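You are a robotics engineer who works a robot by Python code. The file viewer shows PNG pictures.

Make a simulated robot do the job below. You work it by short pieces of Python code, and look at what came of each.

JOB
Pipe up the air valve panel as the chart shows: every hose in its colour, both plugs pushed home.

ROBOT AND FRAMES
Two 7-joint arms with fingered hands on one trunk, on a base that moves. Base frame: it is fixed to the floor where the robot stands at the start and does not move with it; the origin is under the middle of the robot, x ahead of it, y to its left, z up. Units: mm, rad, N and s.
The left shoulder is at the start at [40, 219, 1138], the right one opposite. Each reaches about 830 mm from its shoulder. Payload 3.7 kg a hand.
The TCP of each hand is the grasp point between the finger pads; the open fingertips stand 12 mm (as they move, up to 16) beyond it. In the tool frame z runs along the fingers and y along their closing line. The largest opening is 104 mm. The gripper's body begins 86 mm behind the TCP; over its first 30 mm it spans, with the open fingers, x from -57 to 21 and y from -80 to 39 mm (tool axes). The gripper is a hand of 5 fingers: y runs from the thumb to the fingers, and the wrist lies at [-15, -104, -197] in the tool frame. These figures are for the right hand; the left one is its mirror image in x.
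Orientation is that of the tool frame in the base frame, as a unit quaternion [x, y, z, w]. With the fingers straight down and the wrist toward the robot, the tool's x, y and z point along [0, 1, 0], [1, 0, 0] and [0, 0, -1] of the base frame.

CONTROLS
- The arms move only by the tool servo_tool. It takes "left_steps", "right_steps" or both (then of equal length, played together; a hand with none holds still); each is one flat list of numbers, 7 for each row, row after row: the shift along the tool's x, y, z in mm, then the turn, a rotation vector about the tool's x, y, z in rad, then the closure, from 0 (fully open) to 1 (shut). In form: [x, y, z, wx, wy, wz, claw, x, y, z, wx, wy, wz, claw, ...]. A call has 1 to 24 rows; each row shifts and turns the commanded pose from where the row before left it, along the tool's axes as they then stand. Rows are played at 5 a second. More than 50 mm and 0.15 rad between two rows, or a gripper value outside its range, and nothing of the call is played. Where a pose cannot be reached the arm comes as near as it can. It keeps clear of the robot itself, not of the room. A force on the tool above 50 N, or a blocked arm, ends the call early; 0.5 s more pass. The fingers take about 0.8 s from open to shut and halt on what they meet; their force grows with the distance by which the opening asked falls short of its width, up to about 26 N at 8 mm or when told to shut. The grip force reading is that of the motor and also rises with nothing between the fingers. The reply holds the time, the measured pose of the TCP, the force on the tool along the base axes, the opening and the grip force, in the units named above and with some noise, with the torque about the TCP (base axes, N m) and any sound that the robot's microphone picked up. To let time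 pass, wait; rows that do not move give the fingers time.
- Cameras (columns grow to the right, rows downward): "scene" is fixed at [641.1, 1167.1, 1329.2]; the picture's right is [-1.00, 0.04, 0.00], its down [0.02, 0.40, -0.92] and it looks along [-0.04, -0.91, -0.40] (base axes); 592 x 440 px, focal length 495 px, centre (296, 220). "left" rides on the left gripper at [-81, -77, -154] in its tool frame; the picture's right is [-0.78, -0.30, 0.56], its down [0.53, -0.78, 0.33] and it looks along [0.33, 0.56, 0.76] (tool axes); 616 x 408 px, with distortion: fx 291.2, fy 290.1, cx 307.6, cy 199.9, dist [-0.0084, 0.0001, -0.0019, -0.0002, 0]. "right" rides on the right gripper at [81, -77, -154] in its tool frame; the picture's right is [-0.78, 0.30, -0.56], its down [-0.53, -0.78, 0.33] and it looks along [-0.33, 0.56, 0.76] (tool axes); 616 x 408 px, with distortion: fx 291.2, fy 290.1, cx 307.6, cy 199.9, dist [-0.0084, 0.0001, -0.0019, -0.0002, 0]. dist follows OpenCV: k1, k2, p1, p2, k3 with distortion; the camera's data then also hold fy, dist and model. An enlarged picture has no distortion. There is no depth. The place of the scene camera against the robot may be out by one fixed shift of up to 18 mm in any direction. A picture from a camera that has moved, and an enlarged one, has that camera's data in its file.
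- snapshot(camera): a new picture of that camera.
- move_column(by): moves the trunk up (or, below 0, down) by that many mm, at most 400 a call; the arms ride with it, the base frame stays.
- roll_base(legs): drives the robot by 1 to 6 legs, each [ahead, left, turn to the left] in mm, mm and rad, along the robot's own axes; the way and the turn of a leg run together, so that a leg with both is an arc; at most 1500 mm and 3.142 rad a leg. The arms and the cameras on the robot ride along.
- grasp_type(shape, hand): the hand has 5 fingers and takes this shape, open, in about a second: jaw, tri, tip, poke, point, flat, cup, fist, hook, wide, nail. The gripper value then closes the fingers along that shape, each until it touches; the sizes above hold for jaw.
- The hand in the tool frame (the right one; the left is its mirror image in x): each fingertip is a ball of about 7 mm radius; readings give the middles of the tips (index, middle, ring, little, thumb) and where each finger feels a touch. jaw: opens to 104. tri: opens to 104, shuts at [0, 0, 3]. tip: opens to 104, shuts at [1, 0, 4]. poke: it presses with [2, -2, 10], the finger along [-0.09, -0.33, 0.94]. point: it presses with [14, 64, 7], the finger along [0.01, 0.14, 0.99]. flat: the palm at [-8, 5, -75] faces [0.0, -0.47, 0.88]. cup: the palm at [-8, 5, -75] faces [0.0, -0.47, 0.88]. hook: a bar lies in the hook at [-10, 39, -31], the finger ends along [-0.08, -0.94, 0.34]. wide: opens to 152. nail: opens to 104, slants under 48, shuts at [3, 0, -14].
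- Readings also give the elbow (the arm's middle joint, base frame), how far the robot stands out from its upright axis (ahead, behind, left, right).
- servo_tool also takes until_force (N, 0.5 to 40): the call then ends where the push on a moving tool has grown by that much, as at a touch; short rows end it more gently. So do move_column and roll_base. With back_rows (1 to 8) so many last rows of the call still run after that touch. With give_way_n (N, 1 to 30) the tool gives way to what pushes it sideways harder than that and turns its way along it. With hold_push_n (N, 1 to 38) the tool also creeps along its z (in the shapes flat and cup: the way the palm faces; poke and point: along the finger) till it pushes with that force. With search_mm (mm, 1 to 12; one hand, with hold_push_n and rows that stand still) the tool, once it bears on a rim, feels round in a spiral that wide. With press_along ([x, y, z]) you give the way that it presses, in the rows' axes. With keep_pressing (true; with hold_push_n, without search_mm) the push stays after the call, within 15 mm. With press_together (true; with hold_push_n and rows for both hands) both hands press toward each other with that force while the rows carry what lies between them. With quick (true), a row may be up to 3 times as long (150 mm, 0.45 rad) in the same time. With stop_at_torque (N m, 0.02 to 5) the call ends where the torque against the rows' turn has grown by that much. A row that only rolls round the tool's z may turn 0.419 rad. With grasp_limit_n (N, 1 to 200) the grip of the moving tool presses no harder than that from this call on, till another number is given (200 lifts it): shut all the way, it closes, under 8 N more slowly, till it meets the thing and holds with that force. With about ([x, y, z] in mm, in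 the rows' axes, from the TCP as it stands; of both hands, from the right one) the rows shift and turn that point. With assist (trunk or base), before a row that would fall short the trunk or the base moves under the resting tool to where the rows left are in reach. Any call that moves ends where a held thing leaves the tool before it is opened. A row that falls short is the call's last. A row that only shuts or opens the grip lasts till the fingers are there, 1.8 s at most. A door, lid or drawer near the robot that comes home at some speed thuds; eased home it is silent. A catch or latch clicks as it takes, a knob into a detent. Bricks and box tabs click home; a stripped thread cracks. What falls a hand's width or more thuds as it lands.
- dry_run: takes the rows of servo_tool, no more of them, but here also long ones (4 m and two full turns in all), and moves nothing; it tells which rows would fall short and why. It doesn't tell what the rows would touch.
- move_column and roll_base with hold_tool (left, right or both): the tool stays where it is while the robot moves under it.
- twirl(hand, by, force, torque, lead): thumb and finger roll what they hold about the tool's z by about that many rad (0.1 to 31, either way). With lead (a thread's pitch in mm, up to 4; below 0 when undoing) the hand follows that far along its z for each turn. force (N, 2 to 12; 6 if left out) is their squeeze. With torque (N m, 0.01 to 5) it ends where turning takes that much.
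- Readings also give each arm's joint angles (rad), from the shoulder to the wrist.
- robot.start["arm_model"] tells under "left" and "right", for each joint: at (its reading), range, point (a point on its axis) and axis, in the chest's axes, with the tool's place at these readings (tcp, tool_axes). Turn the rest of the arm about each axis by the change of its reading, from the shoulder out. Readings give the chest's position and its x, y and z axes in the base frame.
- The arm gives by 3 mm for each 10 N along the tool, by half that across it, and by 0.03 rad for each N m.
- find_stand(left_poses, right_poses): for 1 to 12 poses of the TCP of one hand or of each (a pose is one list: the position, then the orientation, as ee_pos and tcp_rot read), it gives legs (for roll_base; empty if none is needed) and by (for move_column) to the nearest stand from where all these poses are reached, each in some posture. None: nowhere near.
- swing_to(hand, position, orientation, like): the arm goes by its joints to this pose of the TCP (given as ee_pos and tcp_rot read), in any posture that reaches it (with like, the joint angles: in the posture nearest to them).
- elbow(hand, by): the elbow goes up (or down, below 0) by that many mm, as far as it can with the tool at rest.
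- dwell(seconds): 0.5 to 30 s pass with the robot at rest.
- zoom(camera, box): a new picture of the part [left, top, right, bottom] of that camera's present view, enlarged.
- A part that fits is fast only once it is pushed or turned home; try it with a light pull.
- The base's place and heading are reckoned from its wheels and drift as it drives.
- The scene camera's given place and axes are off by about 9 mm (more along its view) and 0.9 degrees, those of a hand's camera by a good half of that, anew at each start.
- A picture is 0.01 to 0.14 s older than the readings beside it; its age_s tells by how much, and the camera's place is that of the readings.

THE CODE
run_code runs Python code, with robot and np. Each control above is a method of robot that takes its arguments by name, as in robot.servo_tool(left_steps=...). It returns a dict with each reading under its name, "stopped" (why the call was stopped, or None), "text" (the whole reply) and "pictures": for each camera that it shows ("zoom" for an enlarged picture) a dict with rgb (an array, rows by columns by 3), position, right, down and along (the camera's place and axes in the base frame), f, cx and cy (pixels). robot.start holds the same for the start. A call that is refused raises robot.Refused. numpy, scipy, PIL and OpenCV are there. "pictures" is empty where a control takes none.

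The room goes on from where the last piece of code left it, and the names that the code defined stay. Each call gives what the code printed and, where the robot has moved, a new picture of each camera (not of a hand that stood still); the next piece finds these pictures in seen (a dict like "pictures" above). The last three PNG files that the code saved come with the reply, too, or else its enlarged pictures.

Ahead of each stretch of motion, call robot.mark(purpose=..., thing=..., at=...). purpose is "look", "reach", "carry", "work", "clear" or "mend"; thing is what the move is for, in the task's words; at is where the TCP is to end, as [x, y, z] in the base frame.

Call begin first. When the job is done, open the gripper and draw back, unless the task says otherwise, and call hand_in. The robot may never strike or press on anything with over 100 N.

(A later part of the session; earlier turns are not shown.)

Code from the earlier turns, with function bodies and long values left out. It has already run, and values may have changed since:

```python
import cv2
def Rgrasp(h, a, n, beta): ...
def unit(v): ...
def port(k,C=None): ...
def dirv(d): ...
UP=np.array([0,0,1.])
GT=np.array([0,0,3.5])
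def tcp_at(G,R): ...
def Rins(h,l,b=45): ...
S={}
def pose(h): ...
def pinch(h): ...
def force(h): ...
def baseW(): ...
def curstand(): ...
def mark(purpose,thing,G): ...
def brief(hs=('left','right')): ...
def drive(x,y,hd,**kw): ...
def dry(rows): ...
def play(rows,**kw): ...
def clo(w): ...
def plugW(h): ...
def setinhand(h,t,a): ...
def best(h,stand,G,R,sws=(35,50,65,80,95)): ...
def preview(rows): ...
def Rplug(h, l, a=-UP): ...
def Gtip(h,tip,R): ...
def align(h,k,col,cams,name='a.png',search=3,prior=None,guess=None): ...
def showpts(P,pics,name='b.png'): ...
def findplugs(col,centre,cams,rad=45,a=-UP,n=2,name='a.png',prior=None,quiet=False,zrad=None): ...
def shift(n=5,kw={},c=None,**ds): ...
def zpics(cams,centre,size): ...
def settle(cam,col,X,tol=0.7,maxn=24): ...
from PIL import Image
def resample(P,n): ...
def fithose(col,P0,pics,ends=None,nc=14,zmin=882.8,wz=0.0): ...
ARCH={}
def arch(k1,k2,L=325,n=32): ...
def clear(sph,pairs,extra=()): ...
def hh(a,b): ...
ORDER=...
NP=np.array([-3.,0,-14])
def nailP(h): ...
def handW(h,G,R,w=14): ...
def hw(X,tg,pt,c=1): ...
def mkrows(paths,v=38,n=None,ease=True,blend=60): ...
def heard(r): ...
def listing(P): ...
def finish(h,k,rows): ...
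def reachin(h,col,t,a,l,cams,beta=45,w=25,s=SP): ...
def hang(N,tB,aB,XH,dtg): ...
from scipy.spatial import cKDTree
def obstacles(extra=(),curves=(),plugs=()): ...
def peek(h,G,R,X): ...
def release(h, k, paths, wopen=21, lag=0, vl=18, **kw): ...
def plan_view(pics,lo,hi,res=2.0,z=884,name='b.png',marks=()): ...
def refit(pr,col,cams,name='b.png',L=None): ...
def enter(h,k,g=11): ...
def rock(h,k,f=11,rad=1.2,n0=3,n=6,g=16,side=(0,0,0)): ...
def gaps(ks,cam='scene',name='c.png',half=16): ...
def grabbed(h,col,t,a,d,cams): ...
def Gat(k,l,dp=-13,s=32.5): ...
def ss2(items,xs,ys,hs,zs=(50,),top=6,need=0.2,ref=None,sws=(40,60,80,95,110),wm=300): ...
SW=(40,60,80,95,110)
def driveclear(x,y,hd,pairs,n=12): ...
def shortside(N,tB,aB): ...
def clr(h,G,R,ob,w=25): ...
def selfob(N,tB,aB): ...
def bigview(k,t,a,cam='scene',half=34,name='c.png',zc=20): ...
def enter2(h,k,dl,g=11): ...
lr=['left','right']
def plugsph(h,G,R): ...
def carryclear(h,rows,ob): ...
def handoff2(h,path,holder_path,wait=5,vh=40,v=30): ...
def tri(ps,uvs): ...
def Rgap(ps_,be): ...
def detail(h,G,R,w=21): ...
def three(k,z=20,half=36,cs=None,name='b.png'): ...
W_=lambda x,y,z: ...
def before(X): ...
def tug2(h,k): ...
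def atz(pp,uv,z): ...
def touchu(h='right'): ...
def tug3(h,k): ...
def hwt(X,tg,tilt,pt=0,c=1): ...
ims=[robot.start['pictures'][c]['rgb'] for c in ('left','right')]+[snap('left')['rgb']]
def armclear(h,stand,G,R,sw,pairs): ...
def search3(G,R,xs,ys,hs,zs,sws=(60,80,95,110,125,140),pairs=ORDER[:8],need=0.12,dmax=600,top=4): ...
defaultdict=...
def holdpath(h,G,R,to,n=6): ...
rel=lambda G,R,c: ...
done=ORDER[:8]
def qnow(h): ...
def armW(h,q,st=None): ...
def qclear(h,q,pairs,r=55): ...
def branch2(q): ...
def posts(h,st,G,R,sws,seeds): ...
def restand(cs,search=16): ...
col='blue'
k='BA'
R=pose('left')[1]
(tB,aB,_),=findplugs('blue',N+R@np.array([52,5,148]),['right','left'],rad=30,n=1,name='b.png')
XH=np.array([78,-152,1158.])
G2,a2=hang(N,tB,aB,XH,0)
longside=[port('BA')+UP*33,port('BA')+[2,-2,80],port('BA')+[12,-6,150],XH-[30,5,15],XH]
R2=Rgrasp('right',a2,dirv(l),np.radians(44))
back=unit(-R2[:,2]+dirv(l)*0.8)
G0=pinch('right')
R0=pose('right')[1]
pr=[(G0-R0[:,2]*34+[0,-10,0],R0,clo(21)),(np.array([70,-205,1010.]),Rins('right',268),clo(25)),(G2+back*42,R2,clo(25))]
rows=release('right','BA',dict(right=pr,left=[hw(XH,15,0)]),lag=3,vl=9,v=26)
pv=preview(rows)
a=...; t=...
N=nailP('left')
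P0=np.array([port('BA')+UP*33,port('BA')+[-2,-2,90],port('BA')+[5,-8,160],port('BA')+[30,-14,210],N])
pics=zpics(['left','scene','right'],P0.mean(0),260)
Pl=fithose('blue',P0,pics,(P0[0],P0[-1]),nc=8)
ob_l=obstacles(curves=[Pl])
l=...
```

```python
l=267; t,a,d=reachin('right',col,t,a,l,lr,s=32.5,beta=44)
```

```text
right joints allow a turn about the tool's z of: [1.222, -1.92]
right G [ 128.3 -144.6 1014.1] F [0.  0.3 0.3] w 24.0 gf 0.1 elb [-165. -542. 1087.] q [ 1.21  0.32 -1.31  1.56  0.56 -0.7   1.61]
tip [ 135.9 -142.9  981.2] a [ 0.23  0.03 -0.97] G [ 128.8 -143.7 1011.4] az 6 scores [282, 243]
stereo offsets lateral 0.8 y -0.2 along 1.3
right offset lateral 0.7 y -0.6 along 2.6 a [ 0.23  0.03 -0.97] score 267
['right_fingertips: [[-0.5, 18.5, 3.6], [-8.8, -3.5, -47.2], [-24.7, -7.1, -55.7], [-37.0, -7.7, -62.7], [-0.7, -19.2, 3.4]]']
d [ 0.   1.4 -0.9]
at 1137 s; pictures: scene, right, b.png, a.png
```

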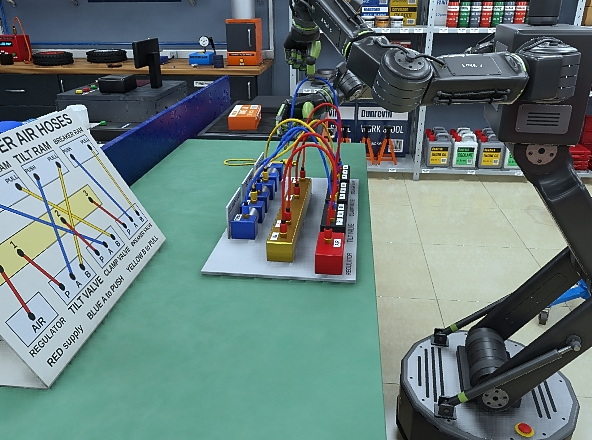

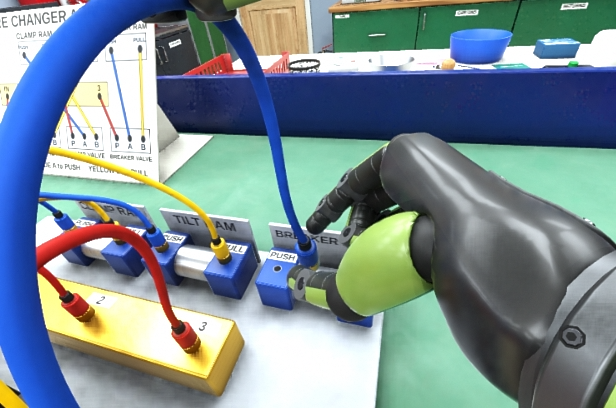

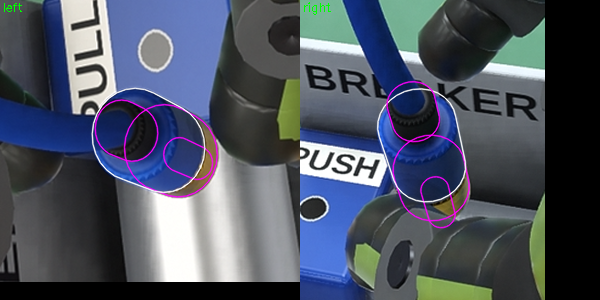

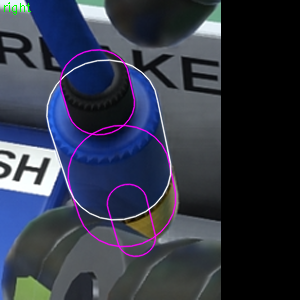

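```python
ok=grabbed('right',col,t,a,d,lr); print(ok,touchu(),S['right_finger_force'],S['right_grip_width'])
def sight(G,R,k,extra=()):
    c=tcp_at(G,R)+R@np.array([-81,-77,-154]); T=cKDTree(np.vstack([resample(arch(*p),80)[0] for p in done]+[resample(np.array(e,float),80)[0] for e in extra])); out=[]
    for z in (0,15,30): out.append(round(float(T.query(np.linspace(c,port(k)+UP*z,120)[:-12])[0].min())))
    return out
k='Bpush'; A0=arch('BA','Bpush',379); print(A0[::4].round(),A0[:,2].max())
for X,tg,pt in (([60,-10,1165],15,25),([110,10,1160],0,30),([150,0,1150],-10,30),([170,-10,1140],-20,25),([100,-40,1175],15,15),([200,-10,1130],0,25),([230,-20,1120],0,20)):
    G_,R_,_=hw(X,tg,pt); print(X,tg,pt,peek('left',G_,R_,port(k)+UP*10),sight(G_,R_,k,[A0]),clear(handW('left',G_,R_),ORDER[:9]),best('left',curstand(),G_,R_,SW))
```

```text
right joints allow a turn about the tool's z of: [1.222, -1.92]
right G [ 128.5 -144.3 1011.9] F [0.8 0.3 0.1] w 13.8 gf 9.6 elb [-168. -538. 1087.] q [ 1.21  0.32 -1.31  1.55  0.55 -0.7   1.61]
['right_fingertips: [[0.4, 11.7, 2.5], [-7.8, -3.7, -54.8], [-24.7, -7.0, -62.4], [-36.7, -6.6, -67.7], [1.6, -13.4, 2.1]]', 'right_touch: [[0.3, 5.4, 2.2], -, -, -, [0.9, -8.2, 2.1]]']
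tip [ 137.7 -144.1  979.2] a [ 0.24  0.01 -0.97] G [ 130.2 -144.6 1009.3] az 4 scores [198, 129]
right in hand: tip [-23.9   1.4  27.6] a [-0.7   0.01  0.72] beta 44.3 s 34.0 axis off [-0.2  1.1 -0.2]
True 1.94 9.6 13.8
[[   0. -135.  964.]
 [   4. -134. 1004.]
 [  19. -131. 1042.]
 [  46. -124. 1070.]
 [  84. -116. 1081.]
 [ 122. -107. 1070.]
 [ 150. -100. 1042.]
 [ 164.  -97. 1004.]
 [ 168.  -96.  964.]] 1081.1383830219581
[60, -10, 1165] 15 25 az 139 el 48 dist 429 u 0.17 v 0.39 [29, 29, 28] {'plug': (167, 'M2'), 'hose': (57, 'CB'), 'panel': 218} (0.7, 60)
[110, 10, 1160] 0 30 az 119 el 47 dist 410 u 0.25 v 0.43 [13, 17, 20] {'plug': (156, 'M2'), 'hose': (44, 'TB'), 'panel': 201} (0.36, 60)
[150, 0, 1150] -10 30 az 106 el 49 dist 387 u 0.30 v 0.42 [1, 6, 11] {'plug': (144, 'Tpush'), 'hose': (55, 'TB'), 'panel': 177} (-1, 0)
[170, -10, 1140] -20 25 az 97 el 51 dist 376 u 0.28 v 0.37 [2, 8, 15] {'plug': (138, 'Tpush'), 'hose': (68, 'TB'), 'panel': 167} (-1, 0)
[100, -40, 1175] 15 15 az 140 el 57 dist 415 u 0.23 v 0.35 [23, 22, 21] {'plug': (180, 'M3'), 'hose': (84, 'TB'), 'panel': 229} (0.6, 80)
[200, -10, 1130] 0 25 az 102 el 52 dist 358 u 0.42 v 0.26 [4, 10, 16] {'plug': (131, 'Tpush'), 'hose': (75, 'TB'), 'panel': 156} (-1, 0)
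[230, -20, 1120] 0 20 az 95 el 55 dist 346 u 0.48 v 0.17 [10, 16, 20] {'plug': (135, 'Tpush'), 'hose': (95, 'TB'), 'panel': 152} (-1, 0)
at 1139 s; pictures: scene, right, b.png
```

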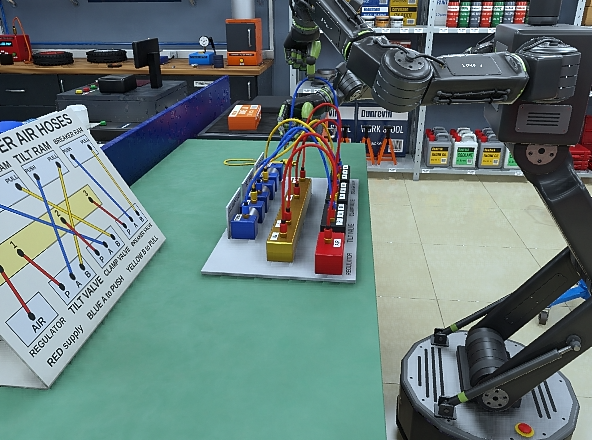

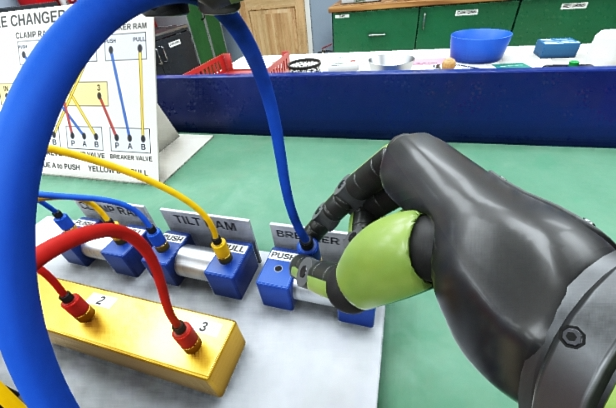

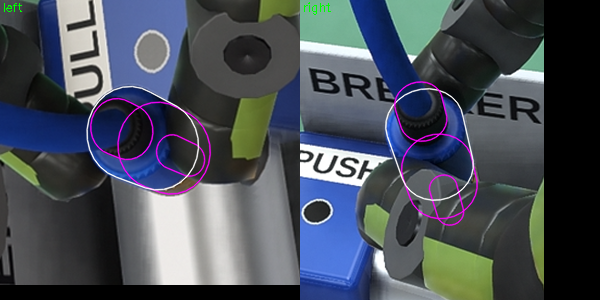

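```python
for p in done: print(p,arch(*p)[arch(*p)[:,2].argmax()].round(),round(resample(arch(*p),30)[1]))
obA=obstacles(curves=[A0])
for l in (258,262,265,268,272):
    Rn=Rplug('right',l); o=[]
    for dz in (6,-13):
        G_=Gtip('right',port(k)+UP*dz,Rn); o.append((clr('right',G_,Rn,obA,14),clear(handW('right',G_,Rn,14),done)['panel'],clear(handW('right',G_,Rn,20),done)['panel']))
    print(l,o,(tcp_at(G_,Rn)+Rn@[81,-80,-160]).round(),best('right',curstand(),G_,Rn,SW))
```

```text
('CP', 'M2') [  22.   68. 1101.] 323
('AIR', 'IN') [  35.  250. 1096.] 319
('TP', 'M1') [  38.  203. 1096.] 321
('CA', 'Cpush') [  67.   90. 1094.] 381
('CB', 'Cpull') [  47.   42. 1092.] 377
('TA', 'Tpush') [  74.  122. 1098.] 369
('TB', 'Tpull') [  78.   60. 1098.] 380
('BP', 'M3') [  33. -106. 1102.] 324
258 [([1, 44, 16], 16, 14), ([5, 42, 4], 4, 2)] [  79. -133. 1127.] (0.44, 80)
262 [([1, 45, 16], 16, 14), ([5, 43, 4], 4, 2)] [  81. -139. 1127.] (0.45, 80)
265 [([1, 46, 16], 16, 14), ([5, 44, 3], 3, 1)] [  84. -144. 1127.] (0.45, 80)
268 [([1, 46, 16], 16, 14), ([5, 45, 3], 3, 1)] [  86. -148. 1127.] (0.45, 80)
272 [([1, 46, 16], 16, 14), ([5, 44, -1], -1, -1)] [  90. -154. 1127.] (0.44, 80)
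at 1139 s; pictures: none, as the robot has not moved
```

```python
Rn=Rplug('right',265); Gh=Gtip('right',port(k)+UP*6,Rn); N=nailP('left')
rows=handoff2('right',[(Gh+[-8,-12,24],Rn,1),(Gh+[0,0,10],Rn,1),(Gh,Rn,1)],[hw(N+[0,8,32],15,3,clo(32)),hw([66,-70,1192],15,14,clo(24)),hw([60,-10,1165],15,25,clo(20))],wait=4,vh=32,v=14)
if rows is not None:
    mark('carry','blue hose plug to breaker ram push',Gh); play(rows,grasp_limit_n=12); brief(); print(touchu())
    g=plugW('right'); t,a=align('right',k,col,lr,search=4); setinhand('right',t,a); three(k)
```

```text
15 every row is in reach {'left': [('plug', ((167, 'M2'), 9)), ('hose', ((57, 'CB'), 9)), ('panel', (218, 9))], 'right': [('plug', ((44, 'Tpull'), 13)), ('hose', ((47, 'TB'), 13)), ('panel', (15, 14))], 'hands': (45, 0)}
left joints allow a turn about the tool's z of: [1.222, -4.014] | right joints allow a turn about the tool's z of: [1.047, -0.349]
left G [  65.5  -17.1 1149.9] F [ 0.2 -0.8 -0.1] w 19.2 gf 0.1 elb [-206.  242. 1135.] q [ 1.2   0.98 -0.65  1.49  2.05 -1.35 -0.73]
right G [167.2 -96.6 972.3] F [-0.3 -0.5  0. ] w 11.9 gf 11.9 elb [-146. -458. 1102.] q [ 1.28  0.06 -1.36  1.12  0.87 -0.71  1.46]
2.72
right no ports
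['left ring 9.1 [ 0.1 -0.6]'] tip-port [-0.25 -1.19  8.7 ] a [ 0.02  0.02 -1.  ] scores [308, 165]
right in hand: tip [-22.9   0.8  26.6] a [-0.68  0.03  0.73] beta 43.0 s 32.5 axis off [-0.7 -0.1 -0.7]
at 1144 s; pictures: scene, right, left, z.png, a.png, b.png
```

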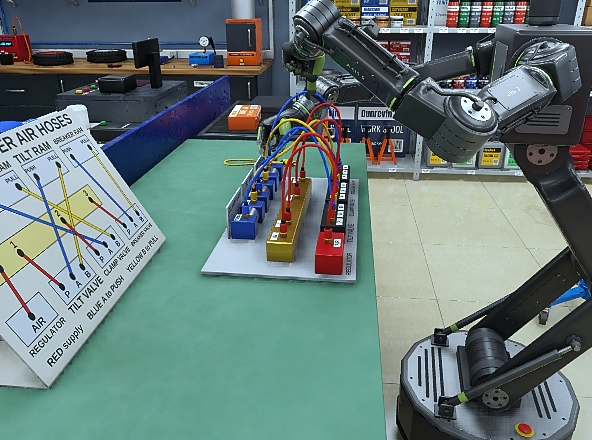

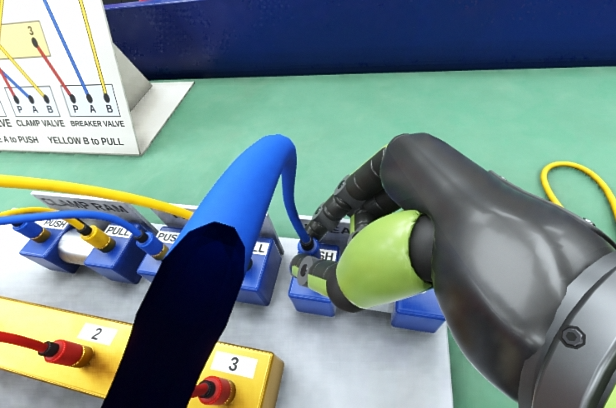

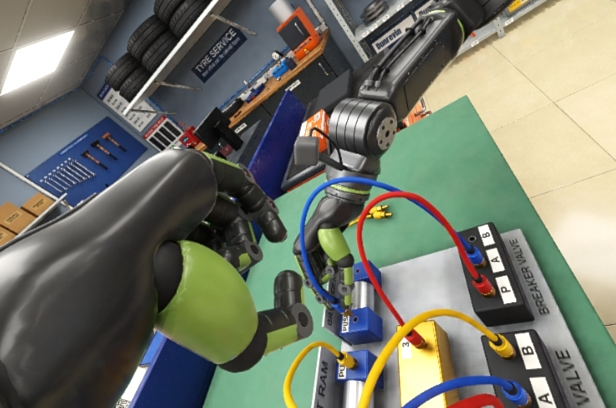

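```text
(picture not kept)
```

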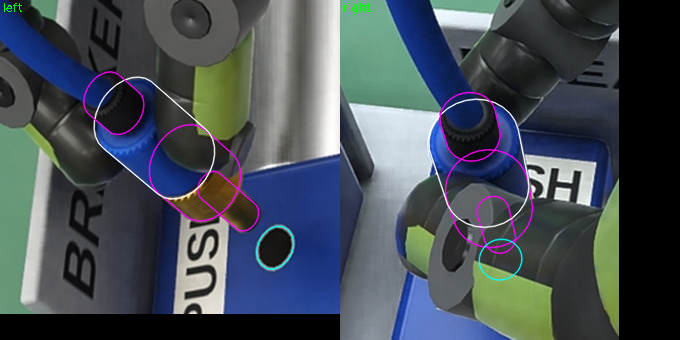

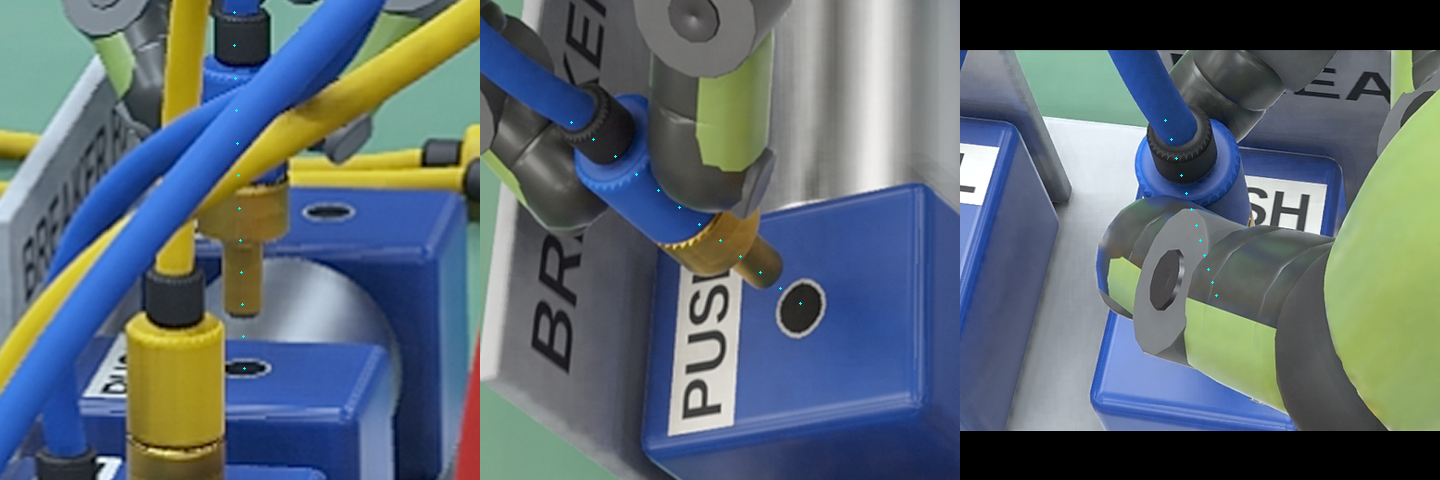

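```python
mark('work','blue hose plug into breaker ram push',port(k)+UP*20)
enter('right',k,g=12); three(k,z=16); print(touchu())
```

```text
enter False [ 2.2 -0.9 -7. ] [ 0.8 -0.1  3.9] w 12.9 gf 11.8 right_touch: [[0.3, 6.3, 3.1], -, -, -, [2.0, -7.1, 2.0]]
2.62
at 1145 s; pictures: scene, right, b.png
```

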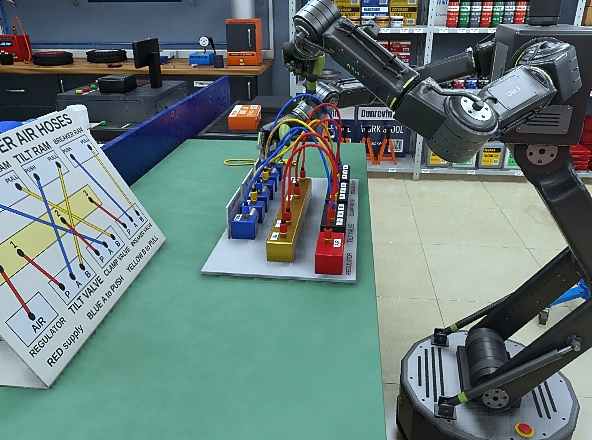

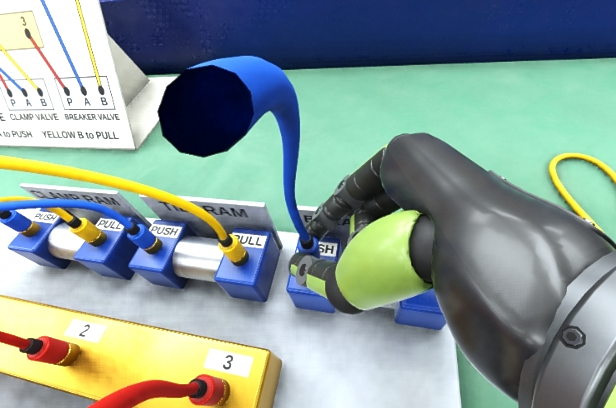

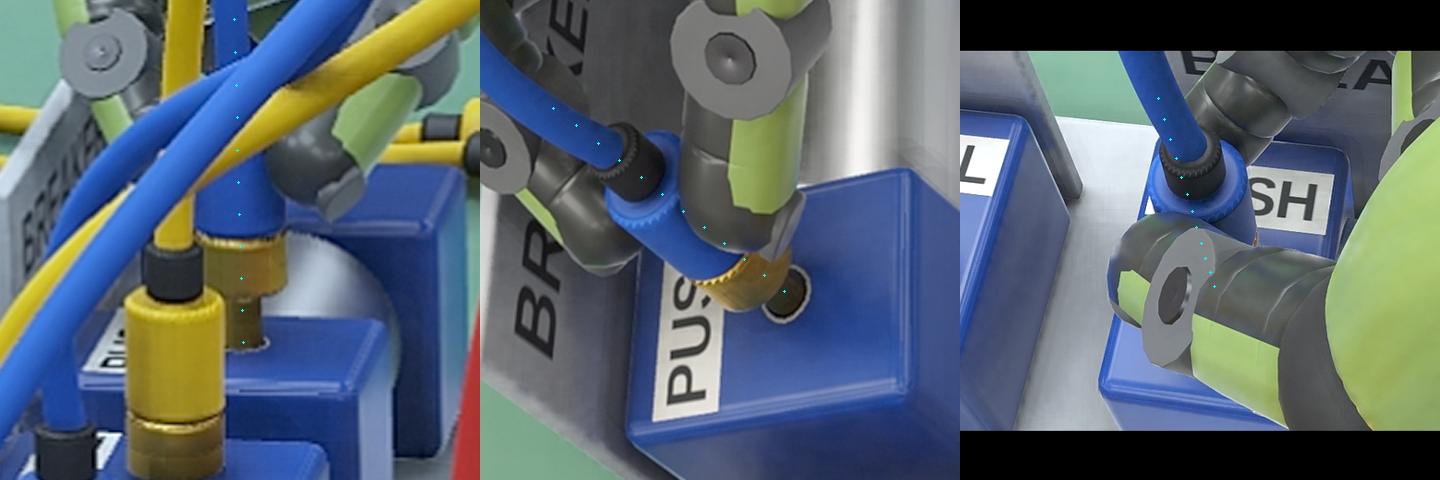

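```python
ok=rock('right',k,f=13,g=17,side=(-0.8,0,0),n0=4,n=6,rad=0.9); print(ok,touchu()); three(k,z=12)
```

```text
rock None [ 0.6  0.9 15.8] [ 0.9 -1.2 11.1] ['heard: snap'] w 12.3 gf 17.2 right_touch: [[3.0, 7.1, 3.3], -, -, -, [2.8, -6.4, 1.1]]
True 3.61
at 1148 s; pictures: scene, right, b.png
```

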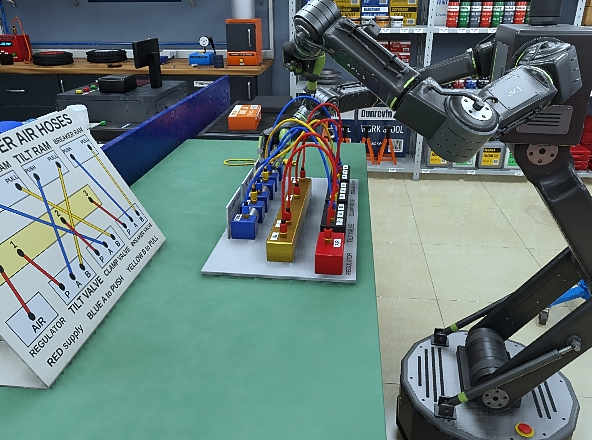

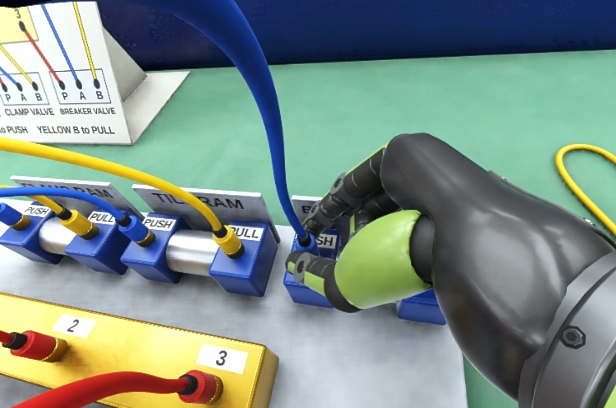

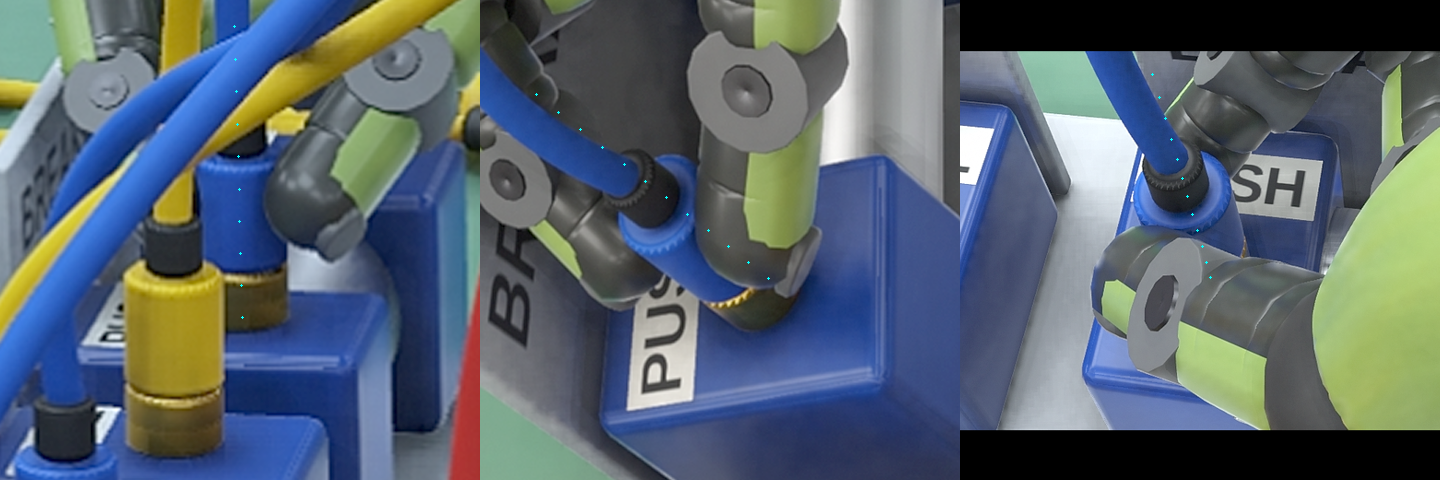

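```python
tug3('right',k); gaps([k,'BA'],'left')
pics=zpics(['left','right','scene'],np.array([260,-350,884.]),300)
ims=[plan_view([p],(110,-450),(400,-260),res=1.8,name=None) for p in pics]
Image.fromarray(np.hstack(ims)).save('b.png')
```

```text
pull [-0.6  1.5 19.1] [ 1.4  1.3 -0.3] []
Traceback (most recent call last):
  File "code432", line 3, in <module>
    ims=[plan_view([p],(110,-450),(400,-260),res=1.8,name=None) for p in pics]
         ~~~~~~~~~^^^^^^^^^^^^^^^^^^^^^^^^^^^^^^^^^^^^^^^^^^^^^
  File "code214", line 7, in plan_view
    for y in range(int(np.ceil(lo[1]/50))*50,int(hi[1]),50): j=int((hi[1]-y)*res); out[::4,j]=255; cv2.putText(out,str(y),(j+2,11),0,.4,(255,255,255),1)
                                                                                   ~~~^^^^^^^
IndexError: index 342 is out of bounds for axis 1 with size 342
at 1150 s; pictures: scene, right, c.png
```

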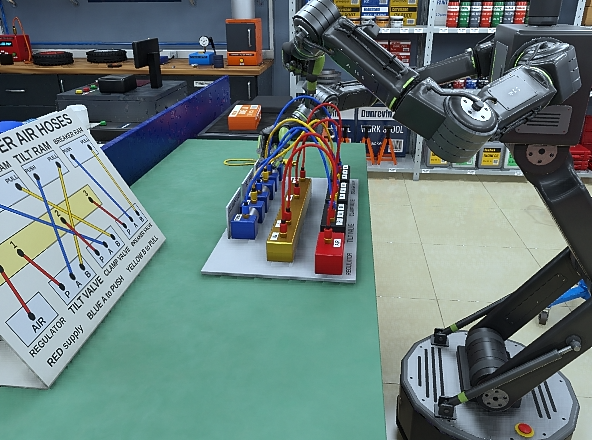

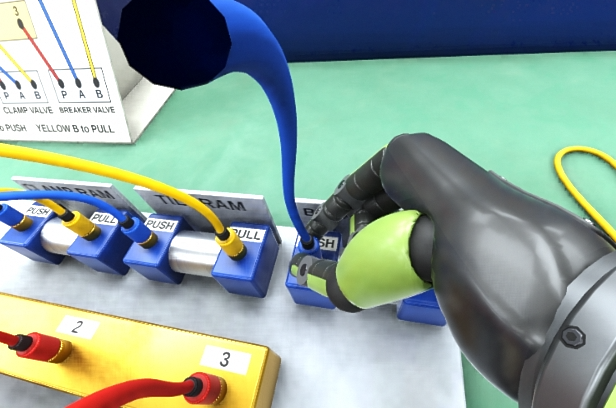

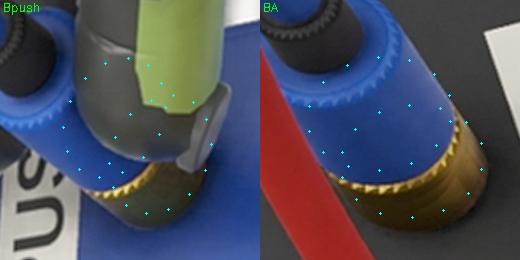

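```python
shift(1,right=UP*1.7); print('pull',force('right').round(1),(pinch('right')-port(k)).round(1))
b=baseW(); G0=pinch('right'); R0=pose('right')[1]; GP=W_(410,-235,1060); RP=Rins('right',272+b[2])
ARCH['BA','Bpush']=refit(('BA','Bpush'),'blue',['scene','left'])
pr=[(G0+[-4,-30,16],R0,clo(19)),(G0+[-35,-110,55],R0,clo(25)),(GP,RP,clo(25))]
XL=np.array([130,-190,1195.])
rows=release('right',k,dict(right=pr,left=[hw([80,-60,1200],18,14,clo(19)),hw(XL,20,3,clo(17))]),wopen=19,lag=7,vl=22)
```

```text
pull [-1.1 -0.5  0. ] [ 1.   1.2 20.3]
length 381
('BA', 'Bpush') top [  82. -127. 1113.] max shift 35
19 every row is in reach {'right': [('plug', ((0, 'Bpush'), 0)), ('hose', ((-5, 'BA'), 0)), ('panel', (-1, 0))], 'left': [('plug', ((168, 'M2'), 0)), ('hose', ((58, 'CB'), 0)), ('panel', (220, 0))], 'hands': (97, 0)}
at 1151 s; pictures: scene, b.png
```

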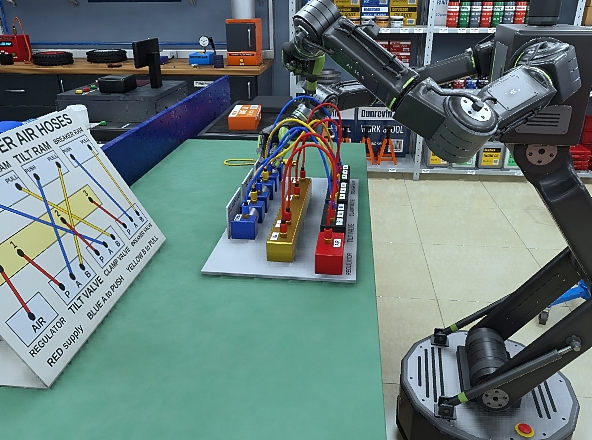

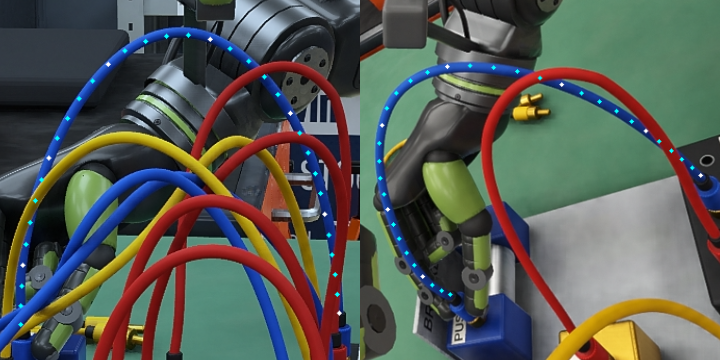

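```python
mark('work','light pull on the blue plug',pinch('right')+UP*2)
R=pose('right')[1]; rw=np.zeros((5,7)); rw[:2,:3]=R.T@UP*0.9; rw[:,6]=1
r=play({'right':rw}); print('pull',force('right').round(1),(pinch('right')-port(k)).round(1),heard(r),touchu()); three(k,z=12)
```

```text
pull [ 0.   2.  -0.6] [ 0.6  0.4 22.6] [] 1.24
at 1153 s; pictures: scene, right, b.png
```

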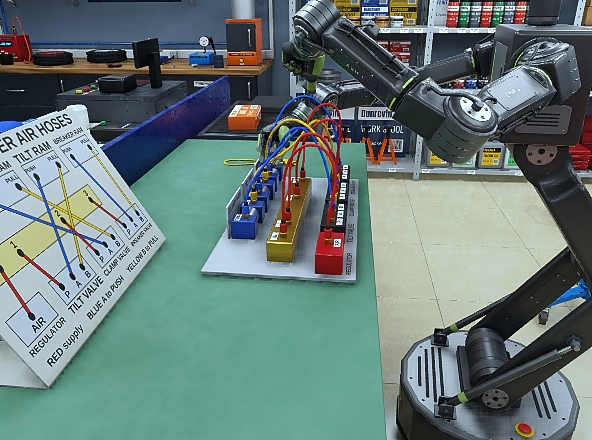

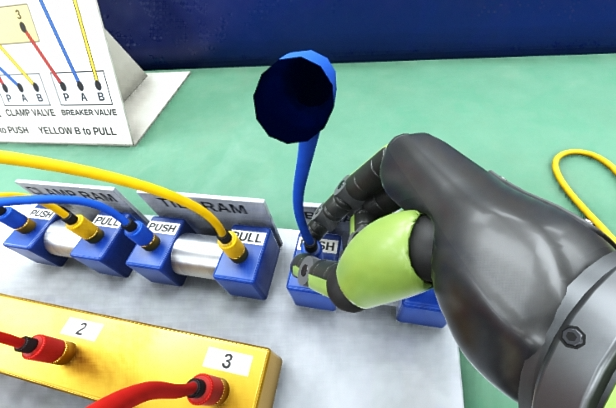

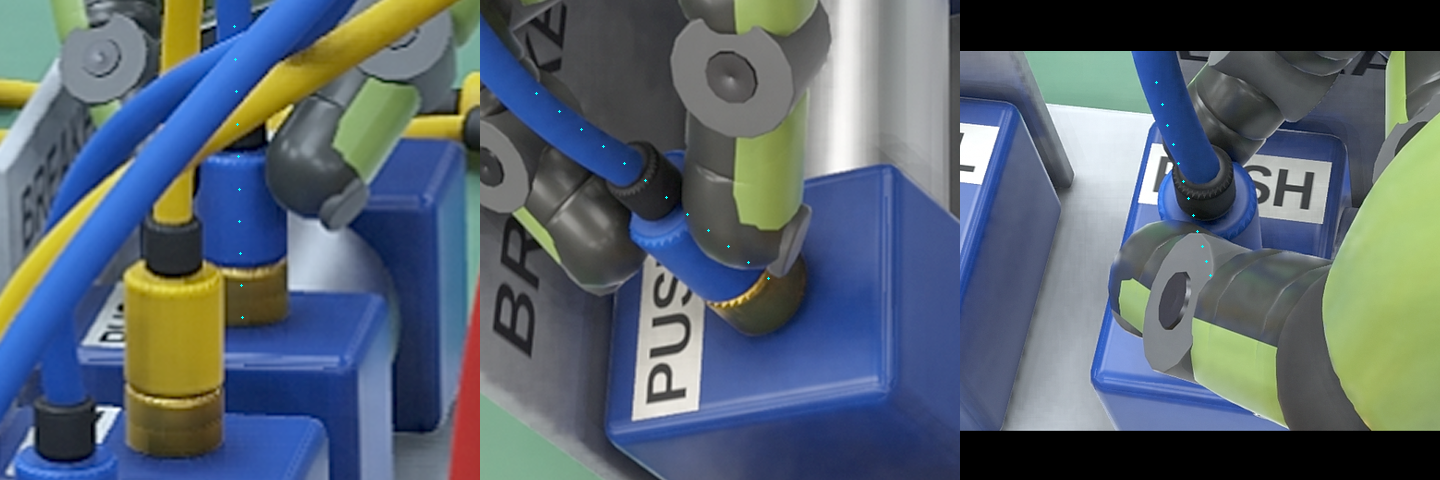

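```python
G0=pinch('right'); R0=pose('right')[1]
pr=[(G0+[-4,-30,14],R0,clo(19)),(G0+[-35,-110,52],R0,clo(25)),(GP,RP,clo(25))]
rows=release('right',k,dict(right=pr,left=[hw([80,-60,1200],18,14,clo(19)),hw(XL,20,3,clo(17))]),wopen=19,lag=7,vl=22)
if rows is not None:
    mark('clear','blue hose BA to breaker ram push',GP); finish('right',k,rows); done=ORDER[:9]
    gaps(['Bpush','Tpull','BA','BP','M3'],'right',name='c.png'); gaps(['Bpush','Tpull'],'scene',name='a.png')
    ARCH['BA','Bpush']=refit(('BA','Bpush'),'blue',['scene','right'])
```

```text
19 every row is in reach {'right': [('plug', ((1, 'Bpush'), 0)), ('hose', ((-3, 'BA'), 0)), ('panel', (1, 0))], 'left': [('plug', ((168, 'M2'), 0)), ('hose', ((58, 'CB'), 0)), ('panel', (219, 0))], 'hands': (97, 0)}
left joints allow a turn about the tool's z of: [0.524, -2.443] | right joints allow a turn about the tool's z of: [2.443, -0.175]
right G [ -82.4 -486.3 1057.9] F [0.1 0.7 0.4] w 23.9 gf 0.0 elb [-464. -753. 1190.] q [ 1.12  1.6  -1.12  2.18  1.88 -0.62  0.67]
left G [ 132.4 -192.7 1181.3] F [ 0.2 -0.3 -0.2] w 18.1 gf 0.1 elb [ -98.   69. 1221.] q [ 1.65  0.35 -0.98  1.01  1.61 -1.51 -0.44]
length 379
('BA', 'Bpush') top [  81. -129. 1114.] max shift 5
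at 1158 s; pictures: scene, right, left, c.png, a.png, b.png
```

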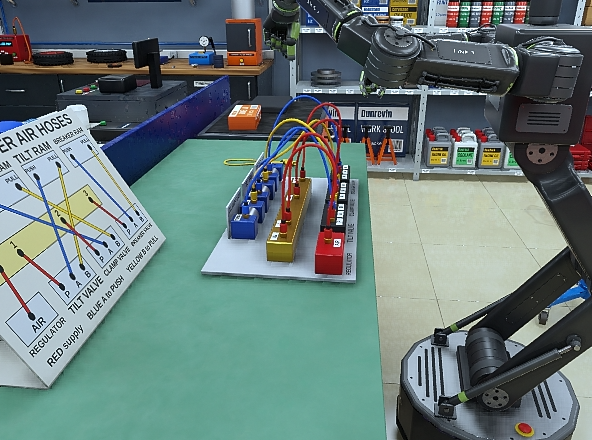

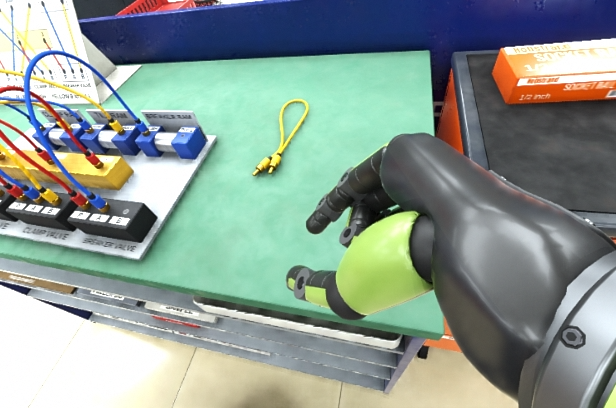

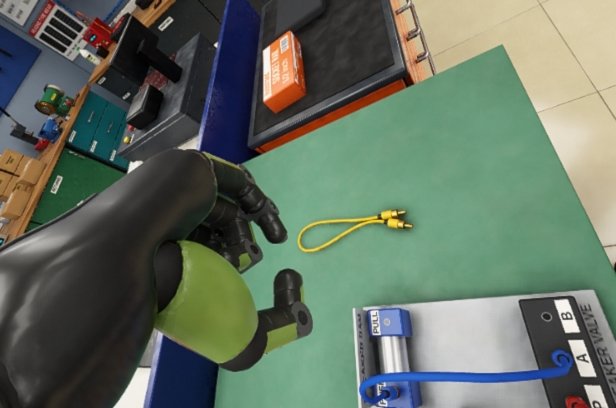

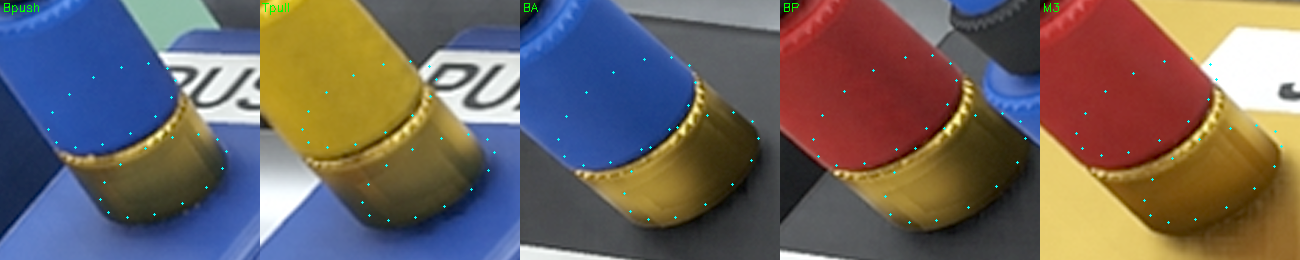

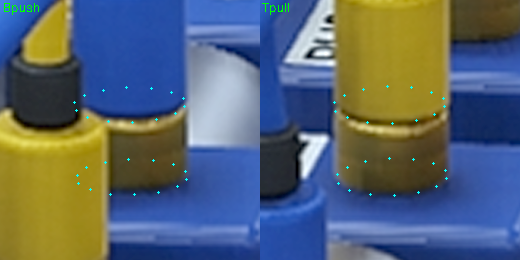

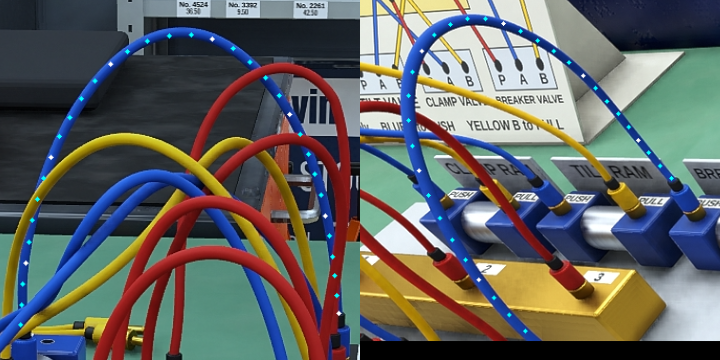

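```python
pics=zpics(['left','right'],np.array([260,-350,884.]),300)
ims=[plan_view([p],(110,-445),(400,-260),res=2.4,name=None) for p in pics]
Image.fromarray(np.hstack(ims)).save('b.png')
pp=zpics(['left','right','scene'],np.array([200,-340,888.]),110); Image.fromarray(np.hstack([cv2.resize(p['rgb'],(540,380)) for p in pp])).save('c.png')
```

```text
at 1158 s; pictures: b.png, c.png
```

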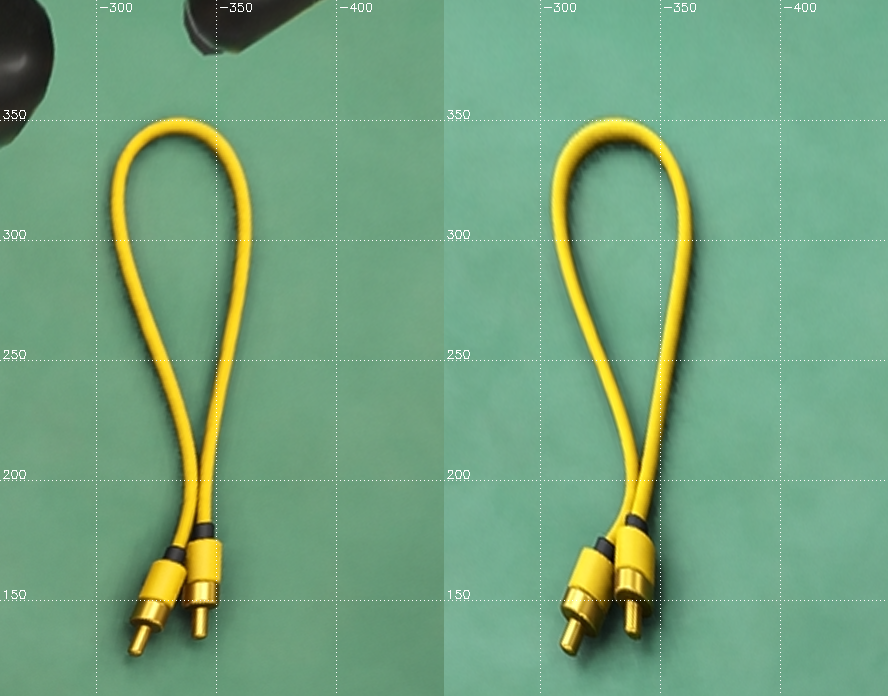

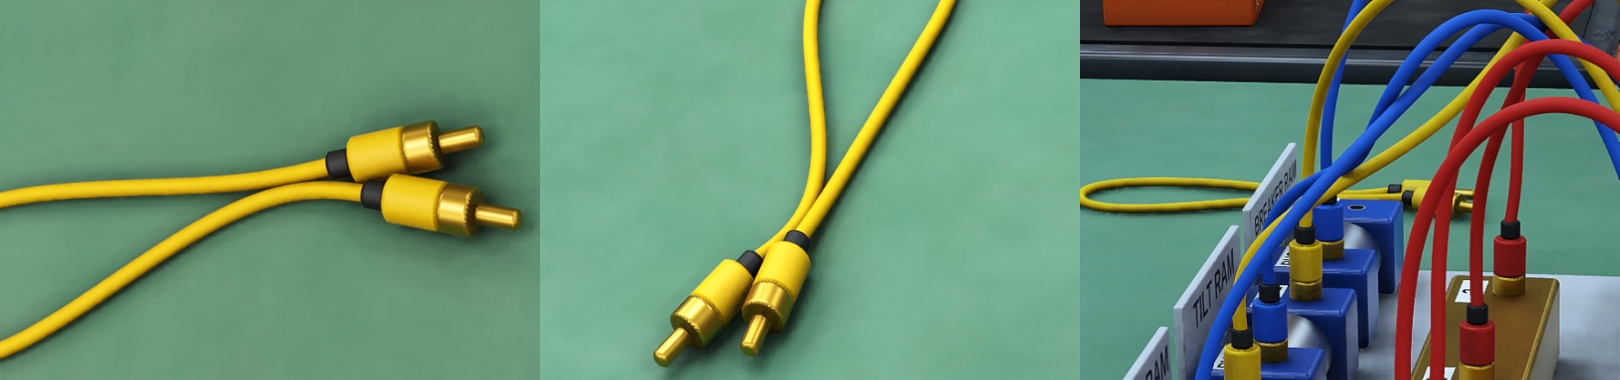

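```python
P0=np.array([[181,-343,888],[215,-346,887],[250,-353,886],[300,-361,884],[330,-357,883],[347,-333,883],[332,-311,883],[300,-309,883],[250,-326,884],[200,-339,885],[171,-331,887.]])
pics=zpics(['left','right'],np.array([260,-340,884.]),260); Py=fithose('yellow',P0,pics,(P0[0],P0[-1]),nc=18,wz=0.02); showpts(Py,pics); listing(Py)
iy=12; H=Py[iy]*0.4+Py[13]*0.6
for tg,pt in ((12,0),(20,0)):
    G_,R_,_=hw(H,tg,pt); print(tg,pt,(tcp_at(G_,R_)+R_@[15,-104,-197]).round())
    o=search3(G_,R_,(-420,-400),range(-520,-380,30),(-25,-32,-40),(50,),top=0,sws=(60,80,95,110),dmax=592,pairs=done)
    D_=defaultdict(list)
    for t_ in o: D_[t_[1:4]].append((t_[5],t_[0],t_[6]))
    for key in sorted(D_,key=lambda q:(-q[2],q[0],-q[1])):
        v=sorted(D_[key])
        if min(x[1] for x in v)>0: print(key,[(a_,int(b_),float(c)) for a_,b_,c in v])
items=[('right',*Gat('BB',275)),('right',*Gat('Bpull',262)),('right',np.array([120,-290,1020.]),Rins('right',265)),('right',np.array([20,-220,1010.]),Rins('right',272)),('left',*hw([95,-290,1240],5,0)[:2]),('left',*hw([80,-215,1160],5,0)[:2])]
o=ss2(items,(-470,-450,-430,-410),range(-380,-230,35),(-5,-10,-15,-20),ref=np.array([-410,-460,-32]),top=8,wm=400)
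```

```text
length 377
0:(181,-343,888)359 1:(193,-343,886)356 2:(204,-345,885)351 3:(215,-347,884)349 4:(226,-349,884)349 5:(237,-351,884)349 6:(249,-353,884)349 7:(260,-355,884)349 8:(271,-357,884)350 9:(282,-359,884)352 10:(294,-361,884)356 11:(305,-361,884)1 12:(317,-360,884)11 13:(328,-357,884)23 14:(337,-351,884)39 15:(345,-343,883)63 16:(348,-332,883)93 17:(344,-321,883)123 18:(336,-313,883)149 19:(325,-309,884)168 20:(313,-309,884)180 21:(302,-310,884)188 22:(291,-312,885)193 23:(280,-315,885)197 24:(269,-318,885)200 25:(258,-323,885)201 26:(248,-327,884)201 27:(237,-331,884)200 28:(226,-334,884)197 29:(215,-337,884)192 30:(204,-339,884)184 31:(192,-339,885)173 32:(181,-336,886)160 33:(171,-331,887)153
12 0 [ 319. -253. 1067.]
(-400, -490, -32) [(60, 28, 0.68), (80, 18, 0.69), (95, 19, 0.64), (110, 29, 0.36)]
(-400, -520, -32) [(60, 50, 0.63), (80, 39, 0.63), (95, 40, 0.63), (110, 47, 0.35)]
(-420, -460, -40) [(60, 21, 0.69), (80, 10, 0.71), (95, 12, 0.65), (110, 23, 0.37)]
(-420, -490, -40) [(60, 42, 0.66), (80, 32, 0.66), (95, 32, 0.63), (110, 40, 0.36)]
(-400, -490, -40) [(60, 19, 0.67), (80, 5, 0.82), (95, 7, 0.67), (110, 22, 0.39)]
(-400, -520, -40) [(60, 41, 0.64), (80, 28, 0.78), (95, 28, 0.65), (110, 39, 0.38)]
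20 0 [ 305. -254. 1067.]
(-400, -460, -25) [(60, 11, 0.66), (80, 3, 0.66), (95, 5, 0.66), (110, 15, 0.4)]
(-400, -490, -25) [(60, 29, 0.63), (80, 20, 0.63), (95, 21, 0.63), (110, 30, 0.38)]
(-420, -460, -32) [(60, 19, 0.66), (80, 10, 0.66), (95, 11, 0.66), (110, 22, 0.39)]
(-420, -490, -32) [(60, 39, 0.63), (80, 28, 0.63), (95, 29, 0.63), (110, 37, 0.37)]
(-400, -490, -32) [(60, 12, 0.77), (80, 2, 0.83), (95, 3, 0.71), (110, 17, 0.42)]
(-400, -520, -32) [(60, 34, 0.74), (80, 22, 0.79), (95, 22, 0.69), (110, 33, 0.4)]
(-420, -490, -40) [(60, 26, 0.75), (80, 14, 0.81), (95, 15, 0.7), (110, 28, 0.41)]
(-420, -520, -40) [(60, 49, 0.71), (80, 36, 0.76), (95, 36, 0.67), (110, 44, 0.39)]
(-400, -520, -40) [(60, 28, 0.72), (80, 15, 0.88), (95, 15, 0.71), (110, 29, 0.43)]
   (114, -470, -275, -5, 50, [(0.7, 80), (0.5, 80), (0.92, 80), (0.63, 80), (0.55, 95), (0.6, 95)])
   (119, -450, -275, -5, 50, [(0.62, 80), (0.55, 80), (0.83, 80), (0.55, 80), (0.59, 95), (0.61, 95)])
   (122, -470, -310, -5, 50, [(0.66, 80), (0.4, 80), (0.84, 95), (0.68, 80), (0.54, 95), (0.57, 95)])
   (125, -450, -310, -5, 50, [(0.67, 80), (0.45, 80), (0.86, 80), (0.6, 80), (0.56, 95), (0.59, 80)])
   (132, -470, -240, -5, 50, [(0.64, 80), (0.6, 80), (0.91, 80), (0.59, 80), (0.54, 95), (0.63, 95)])
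   (134, -470, -345, -5, 50, [(0.55, 80), (0.29, 80), (0.74, 95), (0.68, 80), (0.53, 95), (0.55, 95)])
   (135, -470, -240, -10, 50, [(0.72, 80), (0.47, 80), (0.88, 95), (0.67, 80), (0.6, 95), (0.64, 95)])
   (136, -450, -345, -5, 50, [(0.56, 80), (0.34, 80), (0.78, 95), (0.67, 80), (0.53, 95), (0.56, 80)])
at 1158 s; pictures: b.png
```

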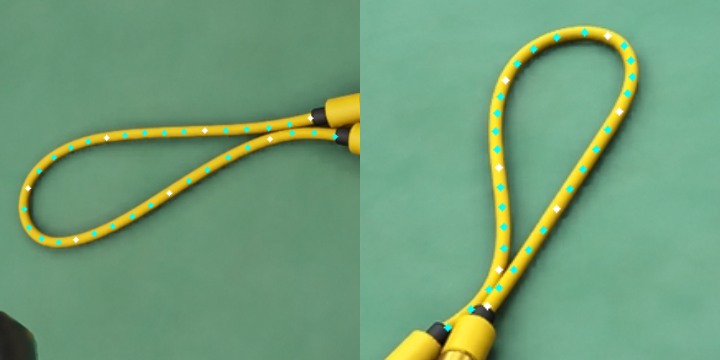

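```python
PK=(-414,-515,-34); print(driveclear(*PK,done)['right'])
hp=holdpath('left',pinch('left'),pose('left')[1],PK); print(dry(mkrows({'left':hp},n=16)))
mark('reach','yellow hose for BB to breaker ram pull',XL)
r=drive(*PK,hold_tool='left'); print(r['stopped']); brief(); print(qclear('left',qnow('left'),done))
```

```text
[('plug', (353, 'BA')), ('hose', (360, 'BA')), ('panel', 171), array([-207., -939., 1058.])]
every row is in reach
base [-419.93 -511.3   -34.61]
None
left G [ 130.8 -198.7 1178.5] F [ 0.3 -0.4 -0.2] w 18.1 gf 0.1 elb [-134.  -63. 1213.] q [ 1.43  1.82 -0.83  1.39  2.1  -1.75 -0.83]
right G [-220.1 -939.2 1059.7] F [-0.5  1.   0.5] w 23.9 gf 0.1 elb [-684. -985. 1194.] q [ 1.11  1.6  -1.12  2.17  1.88 -0.62  0.67]
(126, 90, array([-135.,  -63., 1212.]), array([ 131., -196., 1184.]))
at 1165 s; pictures: scene, right, left
```

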